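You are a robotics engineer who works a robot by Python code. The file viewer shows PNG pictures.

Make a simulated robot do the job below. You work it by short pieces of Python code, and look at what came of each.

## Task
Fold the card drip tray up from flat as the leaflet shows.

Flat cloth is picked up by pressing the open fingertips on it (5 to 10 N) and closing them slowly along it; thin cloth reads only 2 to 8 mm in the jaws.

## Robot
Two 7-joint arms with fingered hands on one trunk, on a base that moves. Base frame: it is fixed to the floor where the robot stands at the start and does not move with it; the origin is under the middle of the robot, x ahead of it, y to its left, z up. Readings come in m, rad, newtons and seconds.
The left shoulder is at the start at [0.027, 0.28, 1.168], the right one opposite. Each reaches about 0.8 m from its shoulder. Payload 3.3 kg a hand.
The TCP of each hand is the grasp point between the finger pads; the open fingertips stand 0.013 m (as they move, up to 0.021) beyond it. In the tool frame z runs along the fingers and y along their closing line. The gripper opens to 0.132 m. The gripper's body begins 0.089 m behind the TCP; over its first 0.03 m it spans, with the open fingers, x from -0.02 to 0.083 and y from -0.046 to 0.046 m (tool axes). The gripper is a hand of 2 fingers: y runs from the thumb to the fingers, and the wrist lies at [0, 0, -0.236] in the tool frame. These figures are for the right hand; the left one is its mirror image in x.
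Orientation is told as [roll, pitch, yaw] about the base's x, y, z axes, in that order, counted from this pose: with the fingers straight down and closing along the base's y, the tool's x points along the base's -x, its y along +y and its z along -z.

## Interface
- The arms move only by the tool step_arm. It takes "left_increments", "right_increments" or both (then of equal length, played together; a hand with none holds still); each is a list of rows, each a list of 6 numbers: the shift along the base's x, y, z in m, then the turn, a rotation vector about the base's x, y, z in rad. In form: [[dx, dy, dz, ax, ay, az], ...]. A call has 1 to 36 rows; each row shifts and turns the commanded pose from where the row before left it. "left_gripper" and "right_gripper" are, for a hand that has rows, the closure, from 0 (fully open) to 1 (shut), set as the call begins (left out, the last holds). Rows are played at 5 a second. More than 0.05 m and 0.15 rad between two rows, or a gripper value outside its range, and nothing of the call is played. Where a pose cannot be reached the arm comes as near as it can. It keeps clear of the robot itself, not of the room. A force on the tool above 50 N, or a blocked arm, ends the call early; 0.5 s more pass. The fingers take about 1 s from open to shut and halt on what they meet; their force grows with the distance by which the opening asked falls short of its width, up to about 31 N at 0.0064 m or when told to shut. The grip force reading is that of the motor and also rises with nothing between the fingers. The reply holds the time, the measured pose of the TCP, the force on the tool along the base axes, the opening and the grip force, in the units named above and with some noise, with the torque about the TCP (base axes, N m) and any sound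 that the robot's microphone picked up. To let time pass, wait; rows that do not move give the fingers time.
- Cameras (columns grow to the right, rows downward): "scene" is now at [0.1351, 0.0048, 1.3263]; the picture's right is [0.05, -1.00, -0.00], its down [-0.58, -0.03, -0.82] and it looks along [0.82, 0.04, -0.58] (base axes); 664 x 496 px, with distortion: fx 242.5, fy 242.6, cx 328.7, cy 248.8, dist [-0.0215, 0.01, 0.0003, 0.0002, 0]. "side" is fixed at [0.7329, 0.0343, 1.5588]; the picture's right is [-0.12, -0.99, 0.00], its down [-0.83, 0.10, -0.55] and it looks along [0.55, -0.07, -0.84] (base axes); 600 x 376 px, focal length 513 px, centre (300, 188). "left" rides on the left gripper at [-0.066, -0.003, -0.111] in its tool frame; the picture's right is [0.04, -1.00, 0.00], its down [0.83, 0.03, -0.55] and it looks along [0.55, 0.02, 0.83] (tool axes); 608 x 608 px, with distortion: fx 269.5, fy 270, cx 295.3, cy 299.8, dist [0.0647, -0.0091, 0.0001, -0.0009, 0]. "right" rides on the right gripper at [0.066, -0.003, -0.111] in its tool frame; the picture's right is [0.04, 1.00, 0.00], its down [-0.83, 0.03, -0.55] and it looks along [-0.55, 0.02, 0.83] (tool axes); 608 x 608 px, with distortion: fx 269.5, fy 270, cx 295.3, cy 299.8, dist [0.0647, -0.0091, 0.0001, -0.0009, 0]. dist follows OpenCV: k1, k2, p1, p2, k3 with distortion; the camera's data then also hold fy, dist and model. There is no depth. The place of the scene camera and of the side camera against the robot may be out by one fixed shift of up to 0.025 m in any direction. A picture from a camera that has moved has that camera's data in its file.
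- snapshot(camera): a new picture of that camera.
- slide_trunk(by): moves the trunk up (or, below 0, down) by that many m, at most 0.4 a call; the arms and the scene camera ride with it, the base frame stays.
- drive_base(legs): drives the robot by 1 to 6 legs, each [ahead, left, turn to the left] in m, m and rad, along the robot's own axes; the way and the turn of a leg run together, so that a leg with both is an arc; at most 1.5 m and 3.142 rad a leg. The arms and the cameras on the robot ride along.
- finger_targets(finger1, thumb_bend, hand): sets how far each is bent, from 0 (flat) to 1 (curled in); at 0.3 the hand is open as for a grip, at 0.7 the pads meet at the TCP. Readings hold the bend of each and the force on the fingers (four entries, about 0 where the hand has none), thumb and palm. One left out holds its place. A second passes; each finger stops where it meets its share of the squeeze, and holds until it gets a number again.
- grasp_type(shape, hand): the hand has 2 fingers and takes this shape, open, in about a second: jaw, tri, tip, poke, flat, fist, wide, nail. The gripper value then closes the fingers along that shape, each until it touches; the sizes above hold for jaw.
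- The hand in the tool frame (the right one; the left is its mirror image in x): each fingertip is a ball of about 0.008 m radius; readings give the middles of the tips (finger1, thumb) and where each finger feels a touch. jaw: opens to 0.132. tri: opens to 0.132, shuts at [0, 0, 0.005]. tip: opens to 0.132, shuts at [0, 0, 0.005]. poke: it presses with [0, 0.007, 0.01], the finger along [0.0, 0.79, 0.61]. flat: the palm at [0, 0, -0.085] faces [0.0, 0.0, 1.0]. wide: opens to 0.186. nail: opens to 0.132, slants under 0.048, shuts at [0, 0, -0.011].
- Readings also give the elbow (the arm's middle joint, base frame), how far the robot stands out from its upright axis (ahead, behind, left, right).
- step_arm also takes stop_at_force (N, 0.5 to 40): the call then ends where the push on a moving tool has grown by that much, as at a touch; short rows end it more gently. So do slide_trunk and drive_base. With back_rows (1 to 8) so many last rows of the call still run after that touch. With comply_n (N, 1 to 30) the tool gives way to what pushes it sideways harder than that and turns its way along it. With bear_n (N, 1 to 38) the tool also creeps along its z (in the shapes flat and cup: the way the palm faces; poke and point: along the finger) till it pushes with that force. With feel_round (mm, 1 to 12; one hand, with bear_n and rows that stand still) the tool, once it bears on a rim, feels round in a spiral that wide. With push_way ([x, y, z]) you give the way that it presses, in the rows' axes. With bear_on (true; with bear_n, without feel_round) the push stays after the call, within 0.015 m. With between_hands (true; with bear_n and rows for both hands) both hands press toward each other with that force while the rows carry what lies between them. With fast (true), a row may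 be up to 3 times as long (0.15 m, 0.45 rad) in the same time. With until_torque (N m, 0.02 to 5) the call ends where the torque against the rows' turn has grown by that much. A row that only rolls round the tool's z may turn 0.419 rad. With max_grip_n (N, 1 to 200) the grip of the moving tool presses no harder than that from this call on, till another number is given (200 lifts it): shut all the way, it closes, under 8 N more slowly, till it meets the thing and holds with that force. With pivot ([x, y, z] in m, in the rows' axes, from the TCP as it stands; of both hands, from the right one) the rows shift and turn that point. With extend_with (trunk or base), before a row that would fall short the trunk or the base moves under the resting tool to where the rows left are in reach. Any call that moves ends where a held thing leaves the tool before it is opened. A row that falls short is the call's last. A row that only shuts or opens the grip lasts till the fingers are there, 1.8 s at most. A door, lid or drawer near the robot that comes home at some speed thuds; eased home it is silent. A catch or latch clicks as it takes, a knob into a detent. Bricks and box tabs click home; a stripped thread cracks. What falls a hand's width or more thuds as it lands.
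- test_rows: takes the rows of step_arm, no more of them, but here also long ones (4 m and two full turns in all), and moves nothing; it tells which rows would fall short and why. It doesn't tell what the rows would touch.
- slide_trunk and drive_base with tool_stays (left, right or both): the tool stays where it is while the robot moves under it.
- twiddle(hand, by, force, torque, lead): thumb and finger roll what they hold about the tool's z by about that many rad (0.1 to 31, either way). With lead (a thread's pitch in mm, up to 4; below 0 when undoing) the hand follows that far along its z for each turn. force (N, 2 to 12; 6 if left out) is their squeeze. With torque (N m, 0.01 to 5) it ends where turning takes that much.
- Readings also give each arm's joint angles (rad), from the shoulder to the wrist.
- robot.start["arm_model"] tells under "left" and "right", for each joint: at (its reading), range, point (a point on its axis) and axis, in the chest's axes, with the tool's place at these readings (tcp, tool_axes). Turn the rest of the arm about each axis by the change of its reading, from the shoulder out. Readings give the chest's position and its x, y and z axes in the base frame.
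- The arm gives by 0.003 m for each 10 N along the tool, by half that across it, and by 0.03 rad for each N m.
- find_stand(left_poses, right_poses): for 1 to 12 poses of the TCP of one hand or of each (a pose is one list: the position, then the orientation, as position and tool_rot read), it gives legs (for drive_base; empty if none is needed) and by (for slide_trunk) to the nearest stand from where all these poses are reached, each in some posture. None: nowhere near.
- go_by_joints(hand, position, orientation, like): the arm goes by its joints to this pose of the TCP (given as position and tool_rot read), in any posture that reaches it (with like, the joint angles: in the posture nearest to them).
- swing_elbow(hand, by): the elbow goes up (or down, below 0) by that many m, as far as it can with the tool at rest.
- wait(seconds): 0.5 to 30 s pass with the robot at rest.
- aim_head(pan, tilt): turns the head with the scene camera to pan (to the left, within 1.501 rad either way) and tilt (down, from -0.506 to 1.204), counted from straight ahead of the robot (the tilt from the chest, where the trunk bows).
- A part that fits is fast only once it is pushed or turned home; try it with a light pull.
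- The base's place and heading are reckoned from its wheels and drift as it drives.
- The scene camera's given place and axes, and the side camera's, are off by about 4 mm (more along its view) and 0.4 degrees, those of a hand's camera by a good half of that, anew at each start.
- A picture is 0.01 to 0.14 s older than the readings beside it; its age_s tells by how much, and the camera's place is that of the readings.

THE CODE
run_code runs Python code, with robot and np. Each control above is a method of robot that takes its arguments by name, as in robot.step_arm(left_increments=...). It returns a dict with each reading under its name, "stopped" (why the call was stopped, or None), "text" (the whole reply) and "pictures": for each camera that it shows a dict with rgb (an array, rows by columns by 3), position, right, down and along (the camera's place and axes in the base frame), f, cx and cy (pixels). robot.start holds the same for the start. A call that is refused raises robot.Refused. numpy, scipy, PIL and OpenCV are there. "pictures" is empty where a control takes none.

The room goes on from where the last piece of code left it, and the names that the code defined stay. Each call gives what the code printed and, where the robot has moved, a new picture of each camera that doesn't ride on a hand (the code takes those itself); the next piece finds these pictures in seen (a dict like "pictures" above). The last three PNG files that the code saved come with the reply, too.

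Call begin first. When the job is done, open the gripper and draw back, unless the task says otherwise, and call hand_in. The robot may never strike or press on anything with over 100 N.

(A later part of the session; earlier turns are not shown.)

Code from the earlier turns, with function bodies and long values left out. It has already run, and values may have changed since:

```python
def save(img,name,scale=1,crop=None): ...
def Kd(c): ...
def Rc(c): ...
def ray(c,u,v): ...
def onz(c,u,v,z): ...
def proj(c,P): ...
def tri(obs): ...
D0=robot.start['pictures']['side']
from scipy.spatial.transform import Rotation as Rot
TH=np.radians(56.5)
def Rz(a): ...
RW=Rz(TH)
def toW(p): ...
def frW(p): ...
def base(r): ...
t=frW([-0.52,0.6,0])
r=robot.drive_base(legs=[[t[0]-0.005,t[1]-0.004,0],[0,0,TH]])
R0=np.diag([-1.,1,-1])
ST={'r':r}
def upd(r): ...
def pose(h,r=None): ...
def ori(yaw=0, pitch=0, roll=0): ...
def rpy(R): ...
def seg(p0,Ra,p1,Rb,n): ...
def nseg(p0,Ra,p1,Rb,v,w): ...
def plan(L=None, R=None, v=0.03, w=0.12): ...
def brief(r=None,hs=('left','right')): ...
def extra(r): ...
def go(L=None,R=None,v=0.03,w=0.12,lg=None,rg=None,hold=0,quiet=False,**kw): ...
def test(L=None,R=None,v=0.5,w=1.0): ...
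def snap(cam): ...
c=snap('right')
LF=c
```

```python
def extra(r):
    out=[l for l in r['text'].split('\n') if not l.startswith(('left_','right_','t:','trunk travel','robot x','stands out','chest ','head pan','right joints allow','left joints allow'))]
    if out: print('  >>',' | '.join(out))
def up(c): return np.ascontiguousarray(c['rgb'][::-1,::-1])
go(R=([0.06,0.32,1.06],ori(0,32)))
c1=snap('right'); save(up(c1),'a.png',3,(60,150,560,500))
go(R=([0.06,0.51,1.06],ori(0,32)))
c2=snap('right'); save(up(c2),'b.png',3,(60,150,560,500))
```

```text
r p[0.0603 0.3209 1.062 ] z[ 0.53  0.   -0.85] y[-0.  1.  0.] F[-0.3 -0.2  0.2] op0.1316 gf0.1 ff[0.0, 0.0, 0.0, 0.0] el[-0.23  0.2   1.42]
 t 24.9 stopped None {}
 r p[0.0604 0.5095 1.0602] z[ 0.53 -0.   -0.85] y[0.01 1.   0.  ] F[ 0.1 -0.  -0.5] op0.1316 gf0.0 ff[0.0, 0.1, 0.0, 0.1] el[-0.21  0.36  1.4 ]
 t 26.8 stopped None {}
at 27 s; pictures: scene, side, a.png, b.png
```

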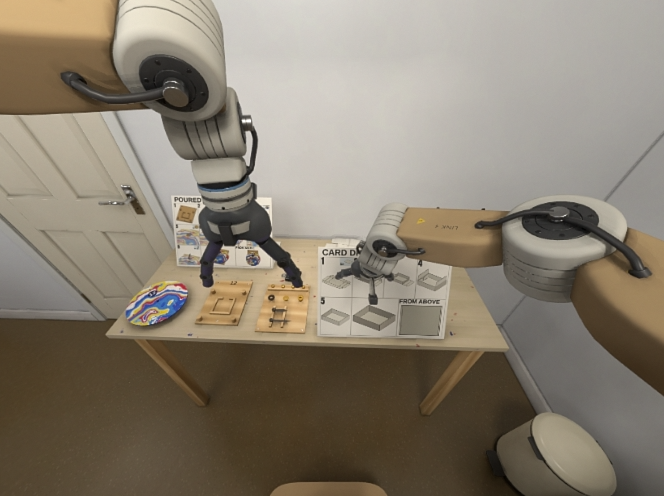

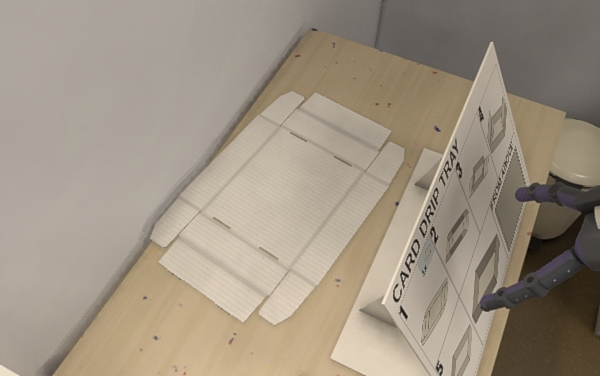

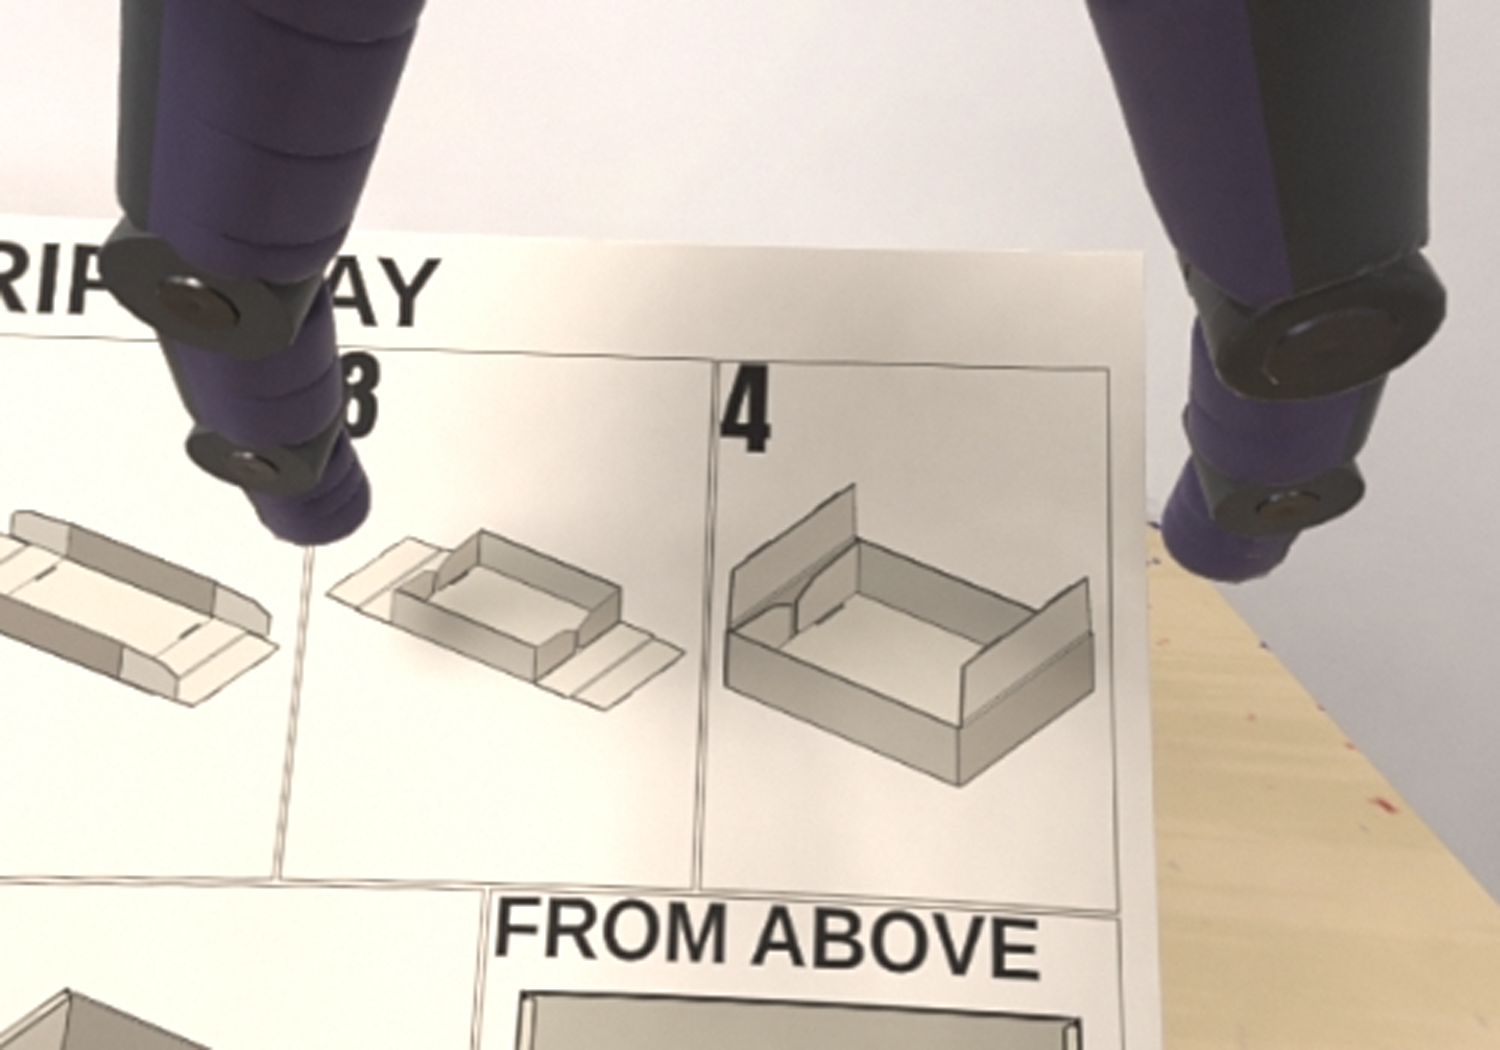

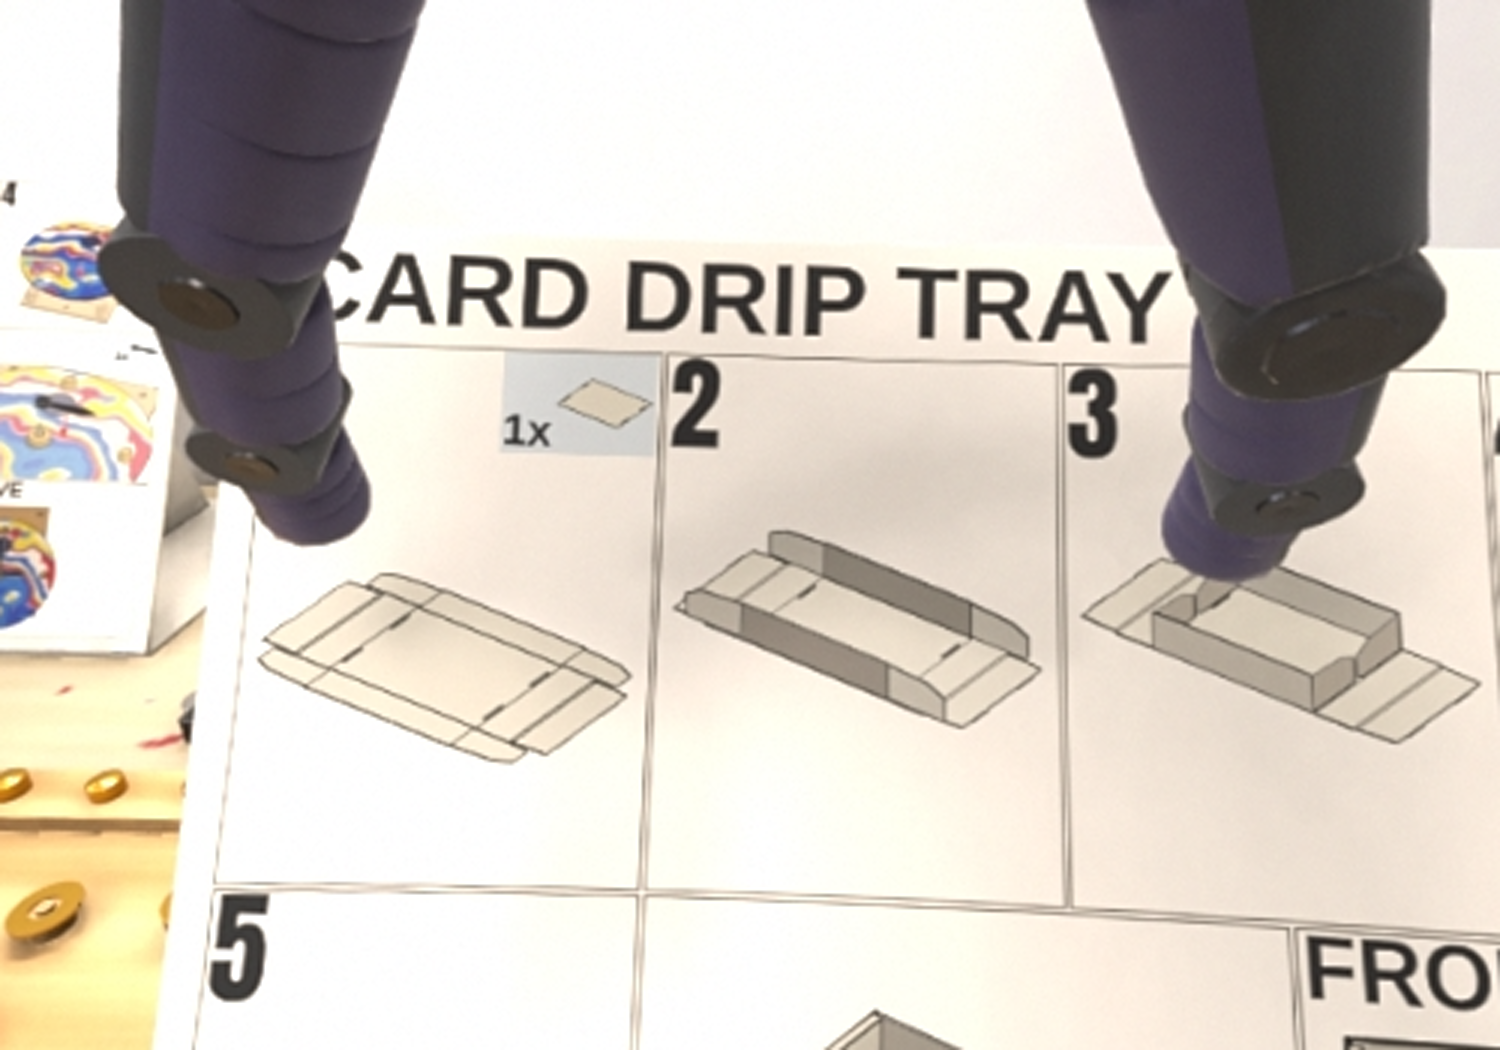

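```python
go(R=[([-0.05,0.45,1.15],ori(0,25)),([-0.13,0.42,1.3],ori(0,0))])
def P6(p,Q): return [float(x) for x in np.r_[frW(p),rpy(Q)]]
def fs(L=None,R=None):
    a={}
    if L: a['left_poses']=[P6(*x) for x in L]
    if R: a['right_poses']=[P6(*x) for x in R]
    r=robot.find_stand(**a); print(r['text']); return r
for pit in (0,20,35):
    print('pitch',pit)
    r=fs([([0.40,0.5,0.82],ori(0,pit))],[([0.40,0.3,0.82],ori(0,pit)),([0.53,0.38,0.82],ori(0,pit))])
print({k:v for k,v in r.items() if k!='pictures'})
print(base(ST['r']))
```

```text
r p[-0.1328  0.4207  1.2969] z[-0. -0. -1.] y[-0.01  1.   -0.  ] F[ 0.4 -0.8 -0.7] op0.1316 gf0.0 ff[0.0, 0.0, 0.0, 0.1] el[-0.29  0.27  1.62]
 t 30.2 stopped None {}
  !! off right [-0.0028  0.0007 -0.0031] 0.007
pitch 0
legs: None
by: None
pitch 20
legs: None
by: None
pitch 35
legs: [[0.375, -0.225, 0.0], [0.0, 0.0, 0.262]]
by: -0.3
{'stopped': None, 'text': 'legs: [[0.375, -0.225, 0.0], [0.0, 0.0, 0.262]]\nby: -0.3', 'legs': [[0.375, -0.225, 0.0], [0.0, 0.0, 0.262]], 'by': -0.3}
(array([-0.529 ,  0.5875]), np.float64(0.035888972623203785))
at 30 s; pictures: scene, side
```

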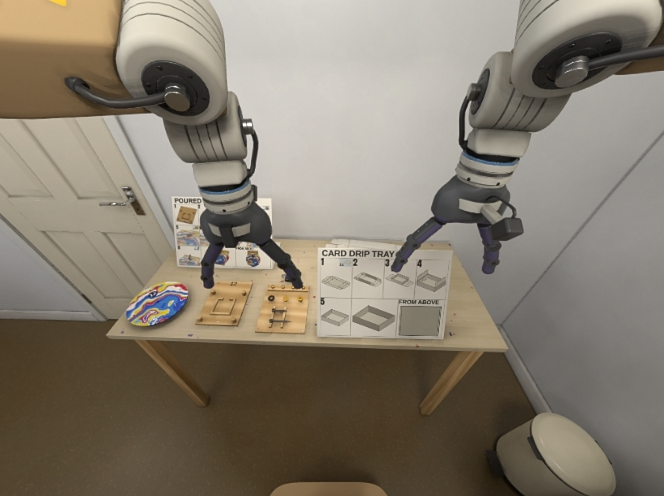

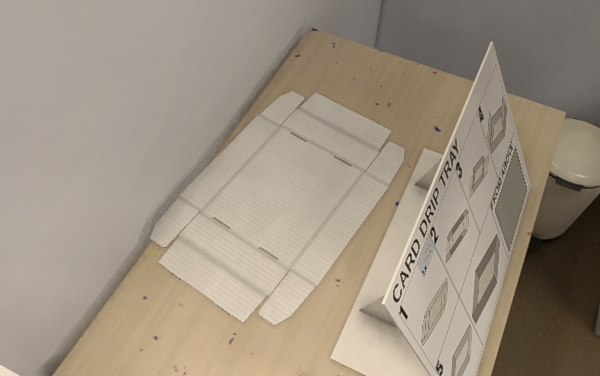

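```python
cl=snap('left'); save(cl,'a.png',1.5)
print(toW(cl['position']))
r=upd(robot.slide_trunk(by=-0.2)); print(r['chest position'],r['chest axes'],r['stands out'])
cl2=snap('left'); save(cl2,'b.png',1.5)
print(toW(cl2['position']))
```

```text
[-0.0826  0.7296  1.3758]
[0.5601, -0.6649, 1.2175] [[0.5241, 0.8513, -0.0237], [-0.8516, 0.5242, 0.0002], [0.0126, 0.0201, 0.9997]] [0.478, 0.308, 0.373, 0.404]
[-0.0825  0.7307  1.1764]
at 33 s; pictures: scene, side, a.png, b.png
```

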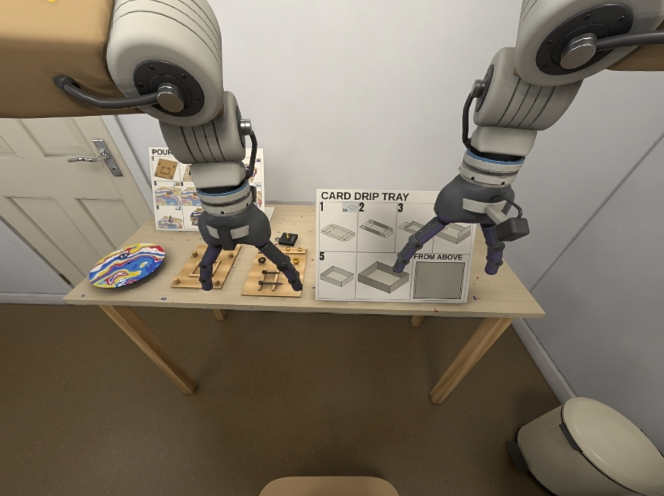

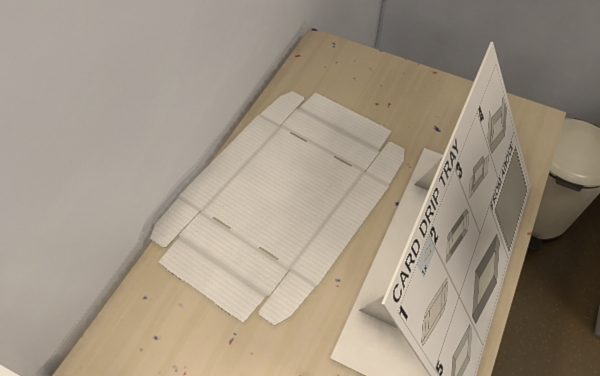

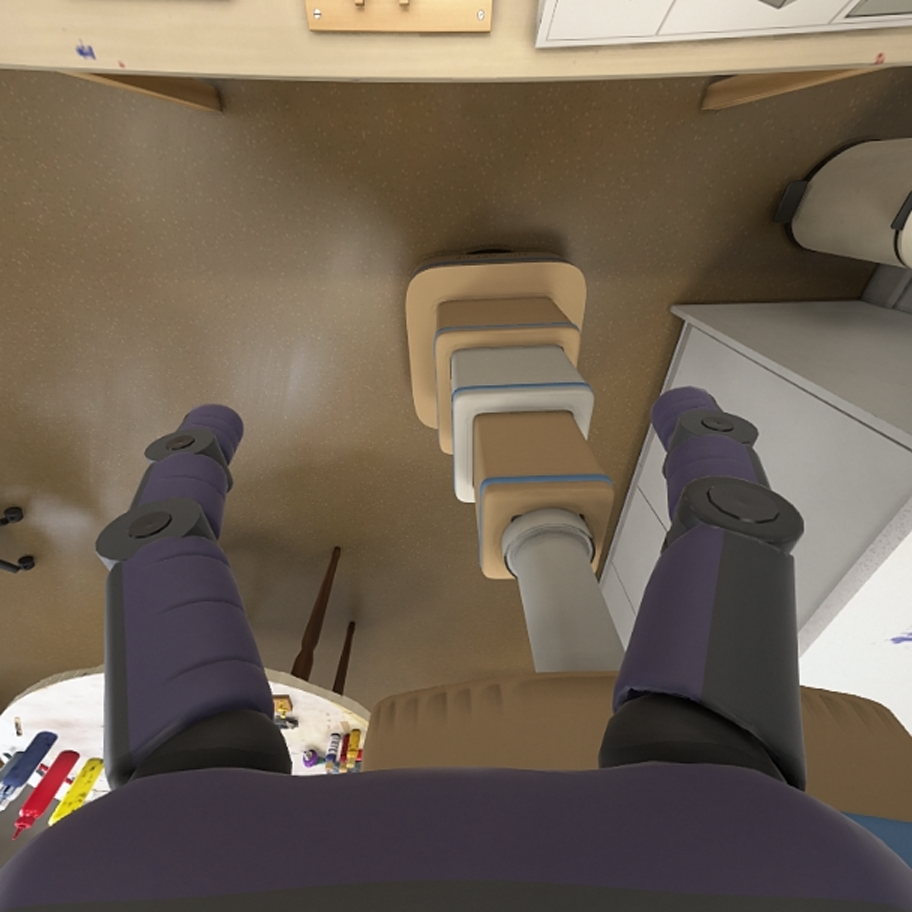

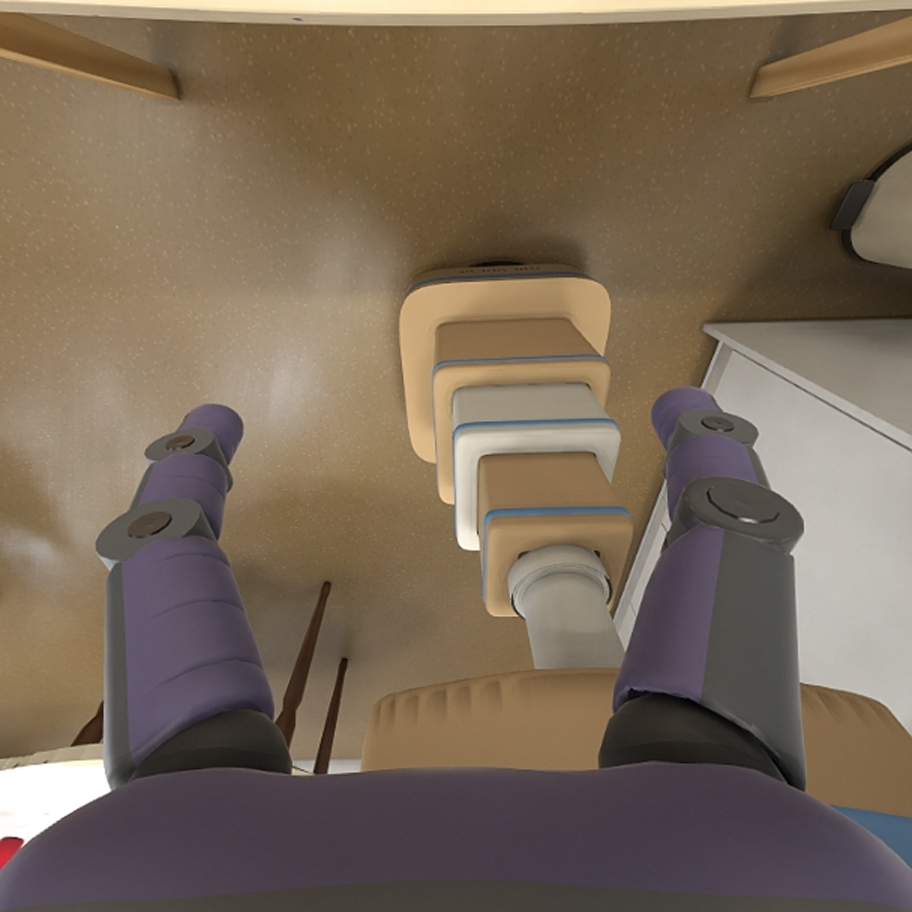

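```python
def robf(p,r=None):
    r=r or ST['r']; x,y,h=r['robot x, y, heading']; return (np.array(p)-[x,y,0])@Rz(h)
from scipy.optimize import brentq
def sym(c,a,b):
    f=lambda z: robf(onz(c,a[0]/1.5,a[1]/1.5,z))[1]+robf(onz(c,b[0]/1.5,b[1]/1.5,z))[1]
    z=brentq(f,-1,1.15); return robf(onz(c,a[0]/1.5,a[1]/1.5,z)),robf(onz(c,b[0]/1.5,b[1]/1.5,z))
for c,prs in ((cl2,[((485,514),(632,512)),((453,426),(620,425)),((432,367),(610,362)),((400,300),(610,296)),((510,590),(610,588))]),(cl,[((481,483),(613,481)),((452,390),(592,387)),((434,333),(580,330))])):
    for a,b in prs: print(sym(c,a,b))
    print()
AM=robot.start['arm_model']
def fk(h,q):
    m=AM[h]; R=np.eye(3); t=np.zeros(3); pts=[];axs=[]
    for i in range(7):
        p=np.array(m['point'][i]);a=np.array(m['axis'][i]);a=a/np.linalg.norm(a)
        pts.append(R@p+t);axs.append(R@a)
        th=q[i]-m['at'][i]; K=np.array([[0,-a[2],a[1]],[a[2],0,-a[0]],[-a[1],a[0],0]])
        Ri=np.eye(3)+np.sin(th)*K+(1-np.cos(th))*K@K
        t=R@(p-Ri@p)+t; R=R@Ri
    return R@np.array(m['tcp'])+t, R@np.array(m['tool_axes']).T, np.array(pts),np.array(axs)
def chest(r=None):
    r=r or ST['r']; return toW(r['chest position']),RW.T@np.array(r['chest axes']).T
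for h in ('left','right'):
    p,Q,pts,_=fk(h,ST['r'][h+'_joint angles']); cp,cR=chest()
    print(cp+cR@p,pose(h)[0],cp+cR@pts[3],toW(ST['r'][h+'_elbow'])); print(cR@Q-pose(h)[1])
    print(np.linalg.norm(np.diff(np.vstack([pts,p]),axis=0),axis=1))
```

```text
(array([0.1005, 0.0902, 0.7986]), array([ 0.097 , -0.0902,  0.7986]))
(array([0.1378, 0.126 , 0.642 ]), array([ 0.1278, -0.126 ,  0.642 ]))
(array([0.1671, 0.1601, 0.4773]), array([ 0.1608, -0.1601,  0.4773]))
(array([0.2254, 0.2345, 0.2238]), array([ 0.2102, -0.2345,  0.2238]))
(array([0.0142, 0.0619, 0.8455]), array([ 0.0147, -0.0619,  0.8455]))

(array([0.1011, 0.0896, 0.936 ]), array([ 0.097 , -0.0896,  0.936 ]))
(array([0.1361, 0.1245, 0.7097]), array([ 0.1297, -0.1245,  0.7097]))
(array([0.1702, 0.1591, 0.49  ]), array([ 0.1608, -0.1591,  0.49  ]))

[-0.1528  0.7304  1.0677] [-0.1493  0.7304  1.0654] [-0.2682  0.9062  1.3683] [-0.2682  0.9044  1.3675]
[[-0.      0.0005  0.0038]
 [ 0.0006  0.     -0.0013]
 [-0.0038 -0.0014  0.    ]]
[0.066  0.0873 0.2058 0.2001 0.0707 0.055  0.1813]
[-0.1357  0.419   1.1019] [-0.1315  0.4196  1.0987] [-0.2689  0.2545  1.3938] [-0.2698  0.2554  1.3951]
[[ 0.     -0.0012  0.0025]
 [-0.0011 -0.      0.0001]
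 [-0.0025  0.0001  0.    ]]
[0.066  0.0873 0.2057 0.2    0.0709 0.0549 0.1813]
at 33 s; pictures: none, as the robot has not moved
```

```python
S1=snap('scene'); save(S1,'a.png',5,(300,175,560,330))
# leaflet corners from hand pictures
def inv(u,v): return 607-(60+u/3),607-(150+v/3)
print('TR',toW(tri([(LF,108/2,1041/2),(c1,*inv(1143,251)),(S1,471,190)])[0]))
print('BR',toW(tri([(LF,151/2,316/2),(S1,468,303)])[0]))
print('BL',toW(tri([(LF,1127/2,344/2),(S1,316,299)])[0]),toW(tri([(LF,1127/2,344/2),(cl,536/1.5,47/1.5)])[0]))
for u,v in [(64,301),(544,315)]: print(toW(onz(S1,u,v,0.803)))
print(toW(onz(LF,0,207/2,0.803)),toW(onz(LF,600,288/2,0.803)),toW(onz(LF,0,232/2,0.803)))
print(seen['side']['position'])
```

```text
TR [0.1651 0.2328 1.0853]
BR [0.0378 0.1982 0.7945]
BL [0.0064 0.6355 0.8359] [0.0097 0.6409 0.8302]
[0.0013 1.3664 0.803 ]
[-0.0037  0.0113  0.803 ]
[-0.0092  0.1762  0.803 ] [0.0012 0.6764 0.803 ] [0.0003 0.168  0.803 ]
[0.7329 0.0343 1.5588]
at 33 s; pictures: a.png
```

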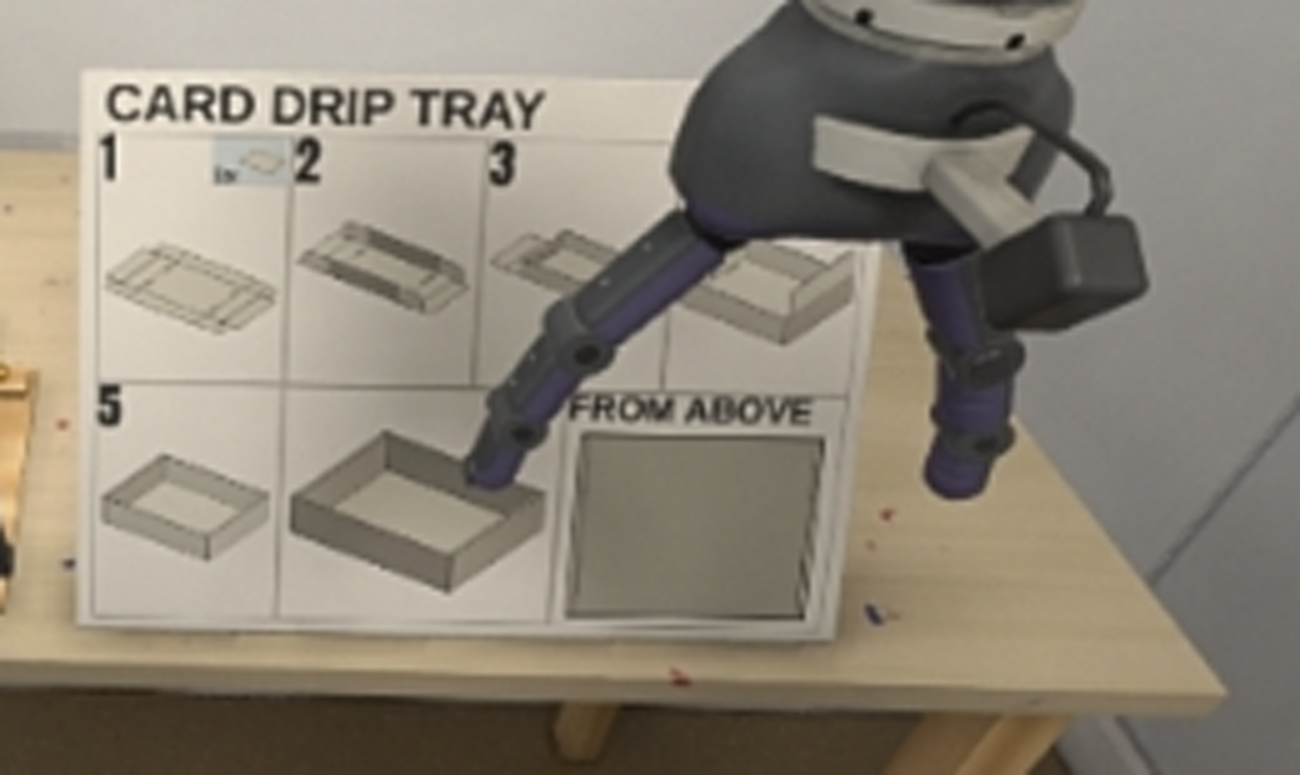

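```python
def drive_to(X,Y,hd=0.,**kw):
    (x,y),h=base(ST['r']); d=Rz(-h)@np.array([X-x,Y-y,0])
    legs=[[float(d[0]),float(d[1]),0.]]
    if abs(hd-h)>0.008: legs.append([0.,0.,float(hd-h)])
    r=upd(robot.drive_base(legs=legs,**kw)); extra(r); print('base',base(r),r['stopped']); return r
r=upd(robot.slide_trunk(by=0.15))
drive_to(-0.27,0.43,0.)
brief()
```

```text
base (array([-0.2756,  0.4294]), np.float64(-0.007111027376796253)) None
 l p[0.11   0.5625 1.2147] z[-0.  0. -1.] y[0.01 1.   0.  ] F[ 0.2 -0.1  0. ] op0.1319 gf0.0 ff[0.0, 0.0, 0.0, 0.0] el[-0.01  0.74  1.52]
 r p[0.1146 0.2506 1.2488] z[-0.01 -0.   -1.  ] y[ 0.03  1.   -0.  ] F[-0.4 -0.1  0.5] op0.1316 gf0.1 ff[0.1, 0.0, 0.0, 0.0] el[-0.03  0.09  1.54]
 t 38.9 stopped None {}
at 39 s; pictures: scene, side
```

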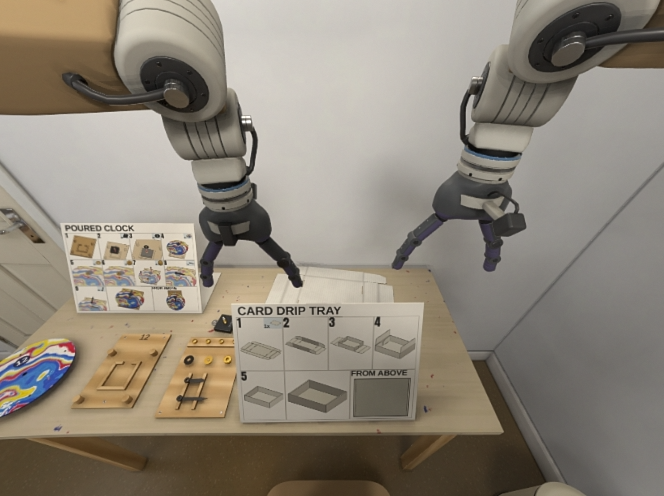

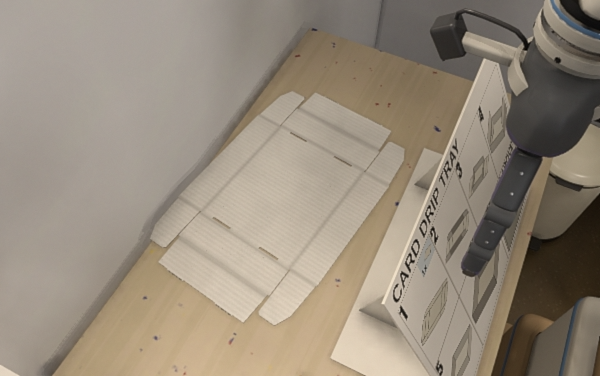

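```python
test(L=([0.35,0.58,1.13],ori(0,40)))
go(L=[([0.28,0.58,1.2],ori(0,35)),([0.35,0.58,1.13],ori(0,40))])
A1=snap('left'); save(A1,'a.png',2)
```

```text
every row is in reach
left fingertips at the last pose, as now bent (base frame): [[0.984, 0.102, 1.127], [1.108, 0.019, 1.127]]
 l p[0.3495 0.5788 1.1319] z[ 0.64  0.   -0.76] y[-0.  1.  0.] F[0.9 0.7 0.8] op0.1319 gf0.0 ff[0.0, 0.0, 0.1, 0.0] el[0.03 0.72 1.44]
 t 42.0 stopped None {}
at 42 s; pictures: scene, side, a.png
```

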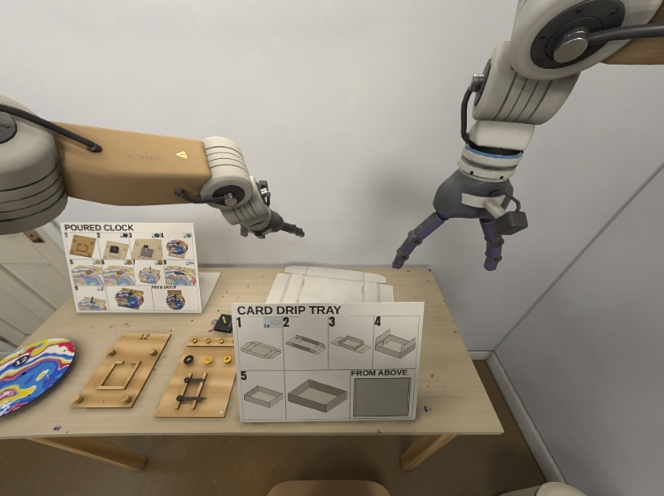

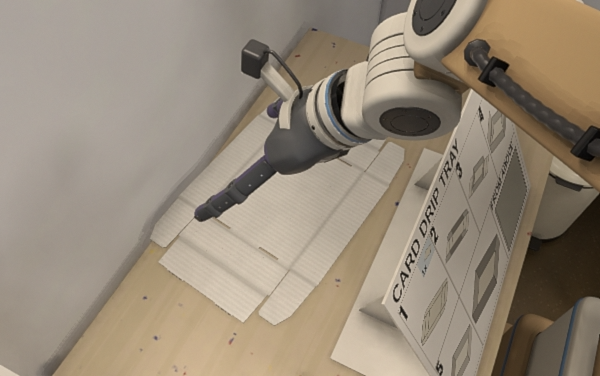

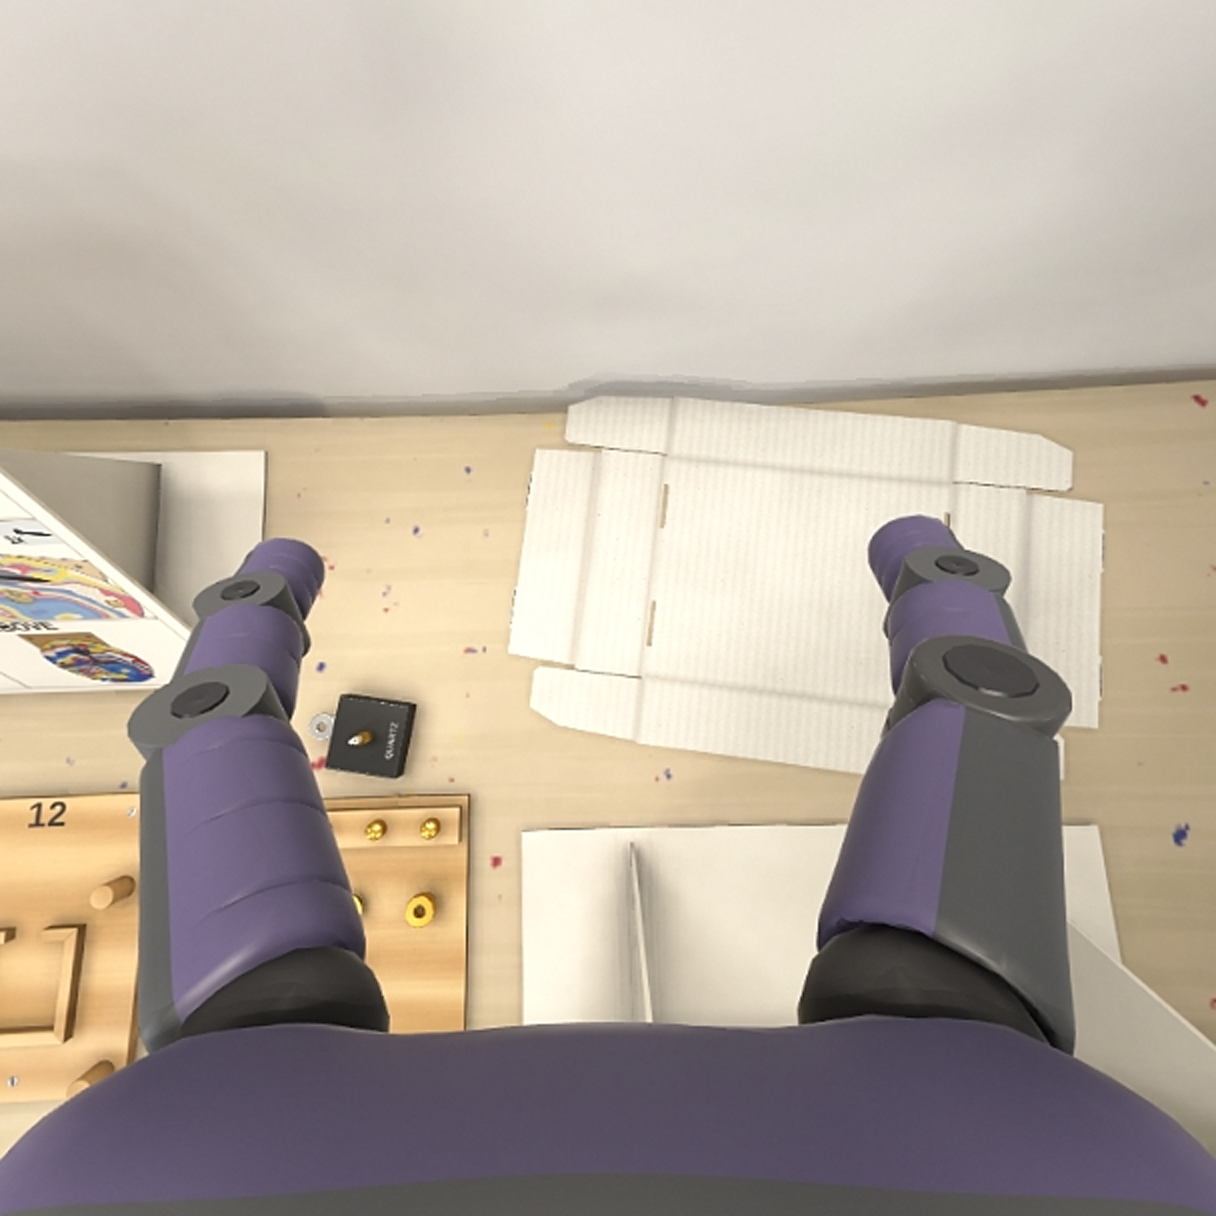

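```python
go(R=([0.05,0.12,1.25],ori(0,0)))
go(L=([0.30,0.42,1.13],ori(0,45)))
A2=snap('left'); save(A2,'a.png',2)
save(A1,'b.png',5,(240,180,400,400))
```

```text
r p[0.0509 0.117  1.249 ] z[ 0.    0.01 -1.  ] y[-0.    1.    0.01] F[0.1 0.8 0.3] op0.1316 gf0.0 ff[0.1, 0.0, 0.1, 0.0] el[-0.12 -0.02  1.56]
 t 43.5 stopped None {}
  !! off right [ 0.0009 -0.003  -0.001 ] 0.008
 l p[0.2977 0.4217 1.1297] z[ 0.7  -0.   -0.71] y[ 0.  1. -0.] F[0.6 0.2 0.1] op0.1319 gf0.0 ff[0.0, 0.0, 0.0, 0.0] el[0.01 0.6  1.42]
 t 45.7 stopped None {}
at 46 s; pictures: scene, side, a.png, b.png
```

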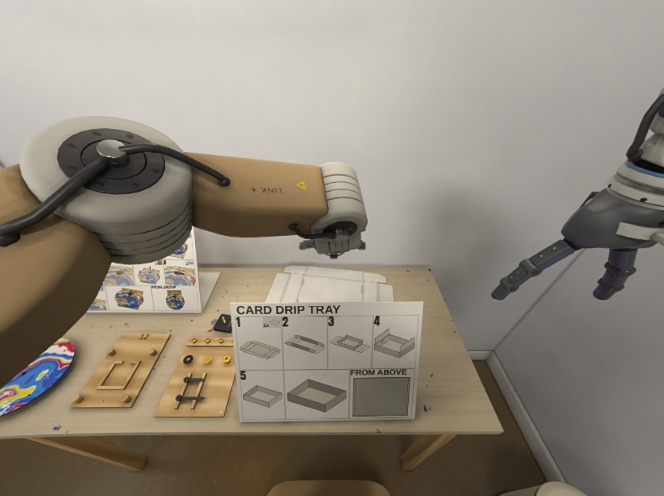

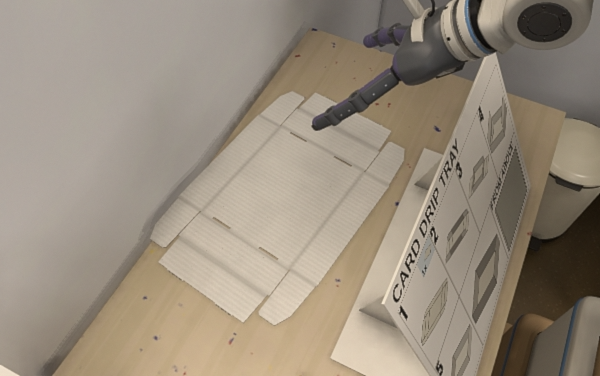

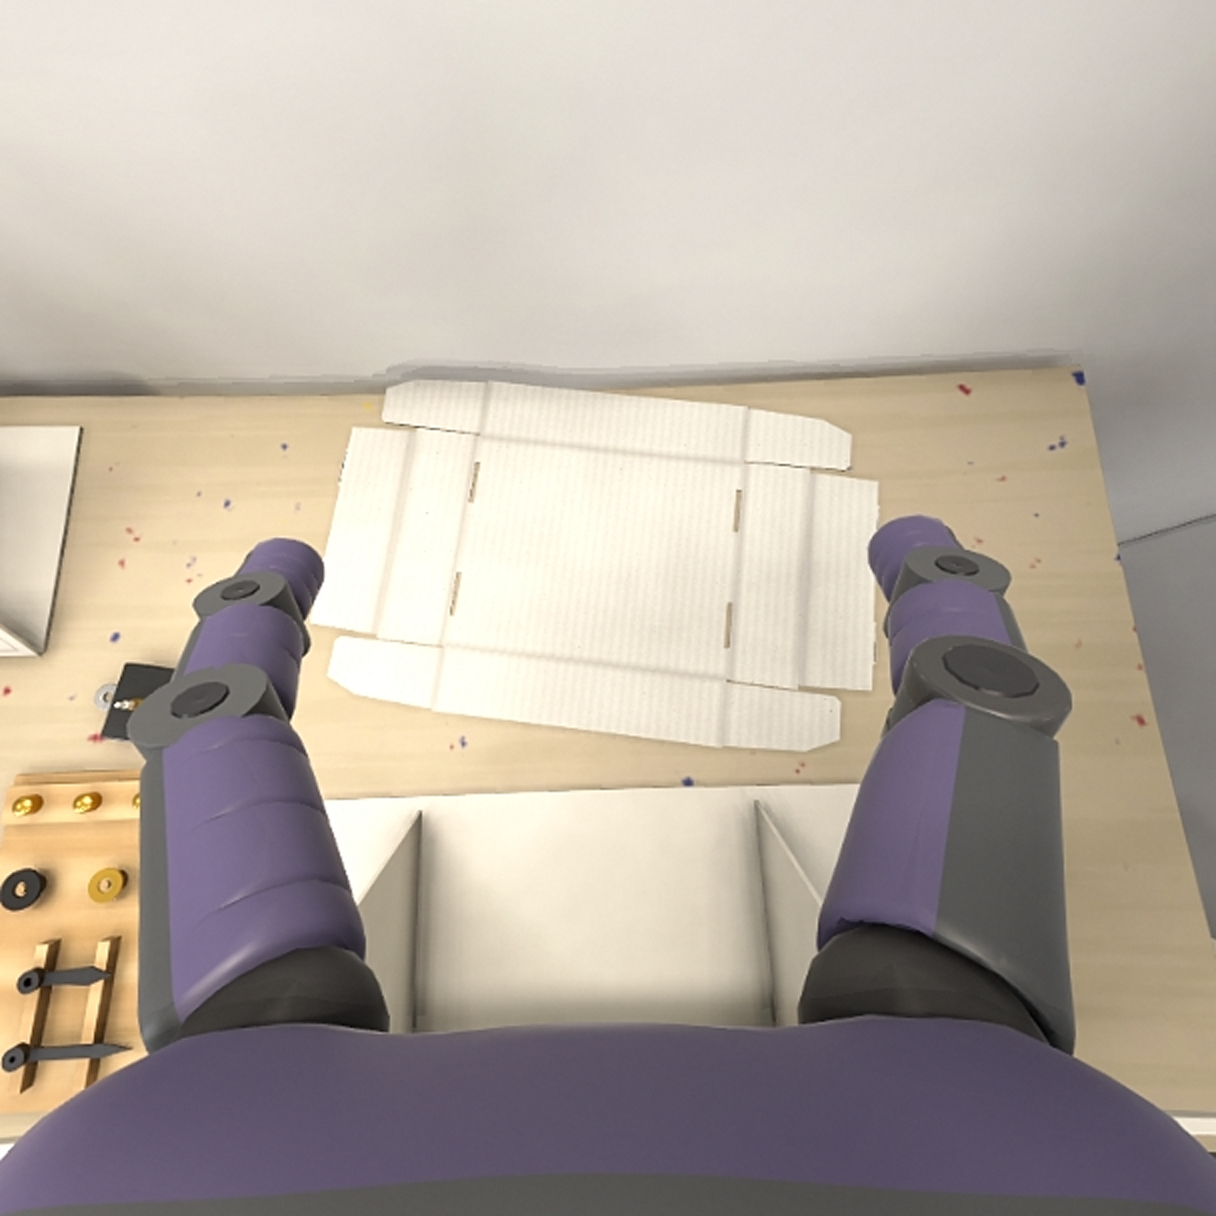

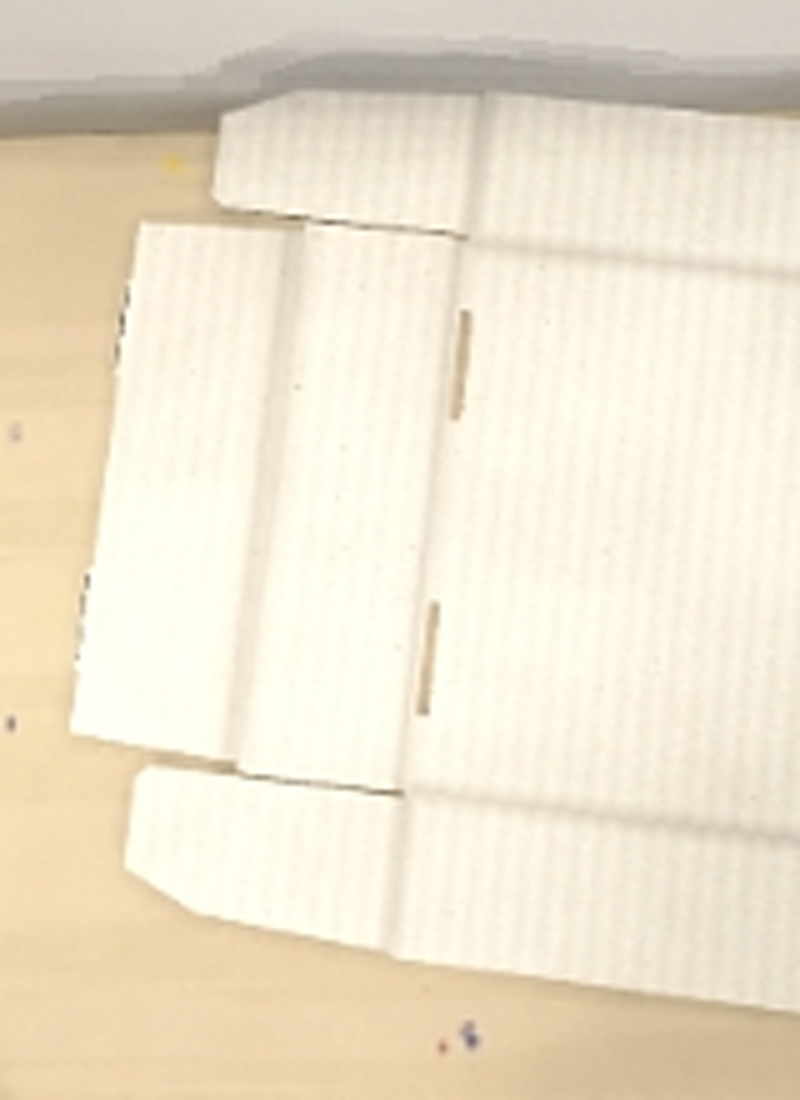

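```python
from scipy.optimize import least_squares
def px(p,s,off=(0,0)): return ((p[0]+0.5)/s-0.5+off[0],(p[1]+0.5)/s-0.5+off[1])
spots=[((668,773),(463,741),(844,701)),((1181,834),None,(1093,322)),(None,(687,781),(993,510)),((1199,400),(964,389),(743,140)),((468,469),(284,446),(362,744)),((416,530),(227,503),(389,845)),(None,(1079,377),(786,74)),(None,(1139,720),(1087,182)),((1162,659),None,(942,260))]
for a,b,d in spots:
    if a and b: 
        P,e=tri([(A1,*px(a,2)),(A2,*px(b,2))]); print(toW(P),e,toW(onz(D0,*px(d,2.5),0.803)))
cor={'earBL_in':((565,439),(383,420),None),'earBL_out':((568,407),(385,389),(378,597)),'flapBL':((536,449),(352,427),(397,655)),'flapFL':((509,654),(311,623),(610,804)),'cBL':((666,455),(479,434),(501,528)),'cFL':((641,677),(443,647),(724,674)),'sFL':((636,742),(433,710),(793,714)),'sBL':((675,397),(489,381),(447,491)),'sBR':((958,422),(749,407),(648,286)),'cBR':((952,483),(745,461),(701,314)),'cFR':(None,(728,681),(912,428)),'sFR':(None,(724,746),(974,462)),'flapBR':((1103,504),(878,482),(789,232)),'flapFR':((1098,728),(872,690),(978,327)),'earFL_out':((530,706),(328,675),(688,812)),'earBR_out':((1072,452),(851,435),(728,227)),'earFR_out':(None,(839,739),(1010,372))}
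def campert(c,x):
    d=dict(c); Q=Rot.from_rotvec(x[3:6]).as_matrix(); d['position']=np.array(c['position'])+x[:3]
    for k in ('right','down','along'): d[k]=Q@np.array(c[k])
    return d
def res(x):
    D=campert(D0,x); out=[]
    for a,b,d in spots:
        for c,p in ((A1,a),(A2,b)):
            if p: out+=list(proj(D,onz(c,*px(p,2),x[6]))[0]-px(d,2.5))
    out+=[x[3]/0.007,x[4]/0.007,x[5]/0.03,x[2]/0.015]
    return out
s=least_squares(res,np.r_[np.zeros(6),0.803]); print(s.x,np.round(s.fun,1))
DC=campert(D0,s.x)
for k,(a,b,d) in cor.items():
    ob=[(c,*px(p,sc)) for c,p,sc in ((A1,a,2),(A2,b,2),(DC,d,2.5)) if p]
    P,e=tri(ob); print(k,toW(P),e)
```

```text
[0.2426 0.5306 0.8256] [0.0008, 0.0008] [0.2488 0.5108 0.803 ]
[0.5191 0.1102 0.8233] [0.0001, 0.0001] [0.5359 0.0845 0.803 ]
[0.4905 0.6839 0.8294] [0.0007, 0.0007] [0.5035 0.6705 0.803 ]
[0.441  0.7267 0.8291] [0.0005, 0.0005] [0.4518 0.7147 0.803 ]
[-0.0111  0.0076  0.0043 -0.0018  0.0006 -0.0093  0.8265] [-0.5 -0.7  0.4 -0.1 -0.7  0.1  0.1 -0.2  0.2  0.1  0.6 -0.1 -0.2 -0.2 -0.2  0.9  0.1 -0.5 -0.1  0.6  0.1 -0.   0.3 -0.2 -0.1  0.4 -0.3  0.1 -0.3  0.3]
earBL_in [0.5144 0.6034 0.8258] [0.0009, 0.0009]
earBL_out [0.5387 0.5997 0.8323] [0.0008, 0.0005, 0.0004]
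flapBL [0.5054 0.6274 0.8302] [0.0006, 0.0003, 0.0004]
flapFL [0.3381 0.6519 0.8304] [0.0002, 0.0006, 0.0005]
cBL [0.4966 0.5201 0.829 ] [0.0002, 0.0002, 0.0001]
cFL [0.3161 0.548  0.8271] [0.0008, 0.0012, 0.0005]
sFL [0.2667 0.5538 0.8287] [0.0008, 0.0007, 0.0003]
sBL [0.5452 0.5112 0.8292] [0.0005, 0.0003, 0.0003]
sBR [0.5117 0.2889 0.8277] [0.0003, 0.0001, 0.0002]
cBR [0.4631 0.2959 0.8268] [0.0009, 0.0004, 0.0005]
cFR [0.2815 0.3243 0.8298] [0.0005, 0.0005]
sFR [0.2329 0.3309 0.8281] [0.0002, 0.0002]
flapBR [0.4402 0.1895 0.8257] [0.0003, 0.0002, 0.0002]
flapFR [0.2724 0.2162 0.8273] [0.0004, 0.0007, 0.0006]
earFL_out [0.2963 0.636  0.8293] [0.001, 0.0005, 0.0007]
earBR_out [0.4835 0.2064 0.8258] [0.0008, 0.0011, 0.0018]
earFR_out [0.2369 0.2452 0.8276] [0.0007, 0.0007]
at 46 s; pictures: none, as the robot has not moved
```

```python
ZT=0.826
print('base back L',toW(onz(A1,*px((522,831),2),ZT+0.003)),toW(onz(DC,*px((828,893),2.5),ZT+0.003)))
print('base back R',toW(onz(A1,*px((1098,825),2),ZT+0.003)),toW(onz(DC,*px((1060,370),2.5),ZT+0.003)))
print('tbl corners',toW(onz(DC,*px((1413,281),2.5),ZT)),toW(onz(DC,*px((777,70),2.5),ZT)))
S2=snap('scene'); save(S2,'a.png',5,(200,245,520,450))
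print('BR',toW(onz(DC,*px((1327,466),2.5),ZT+0.003)))
for z in (1.085,1.095,1.105): print(z,toW(onz(DC,*px((958,760),2.5),z)),toW(onz(DC,*px((1230,104),2.5),z)))
```

```text
base back L [0.2049 0.6433 0.829 ] [0.2034 0.6421 0.829 ]
base back R [0.2056 0.2286 0.829 ] [0.2055 0.2291 0.829 ]
tbl corners [-0.0085  0.0258  0.826 ] [0.5307 0.0217 0.826 ]
BR [0.014  0.2276 0.829 ]
1.085 [0.1627 0.6421 1.085 ] [0.1639 0.2242 1.085 ]
1.095 [0.1625 0.6462 1.095 ] [0.1637 0.237  1.095 ]
1.105 [0.1624 0.6504 1.105 ] [0.1636 0.2499 1.105 ]
at 46 s; pictures: a.png
```

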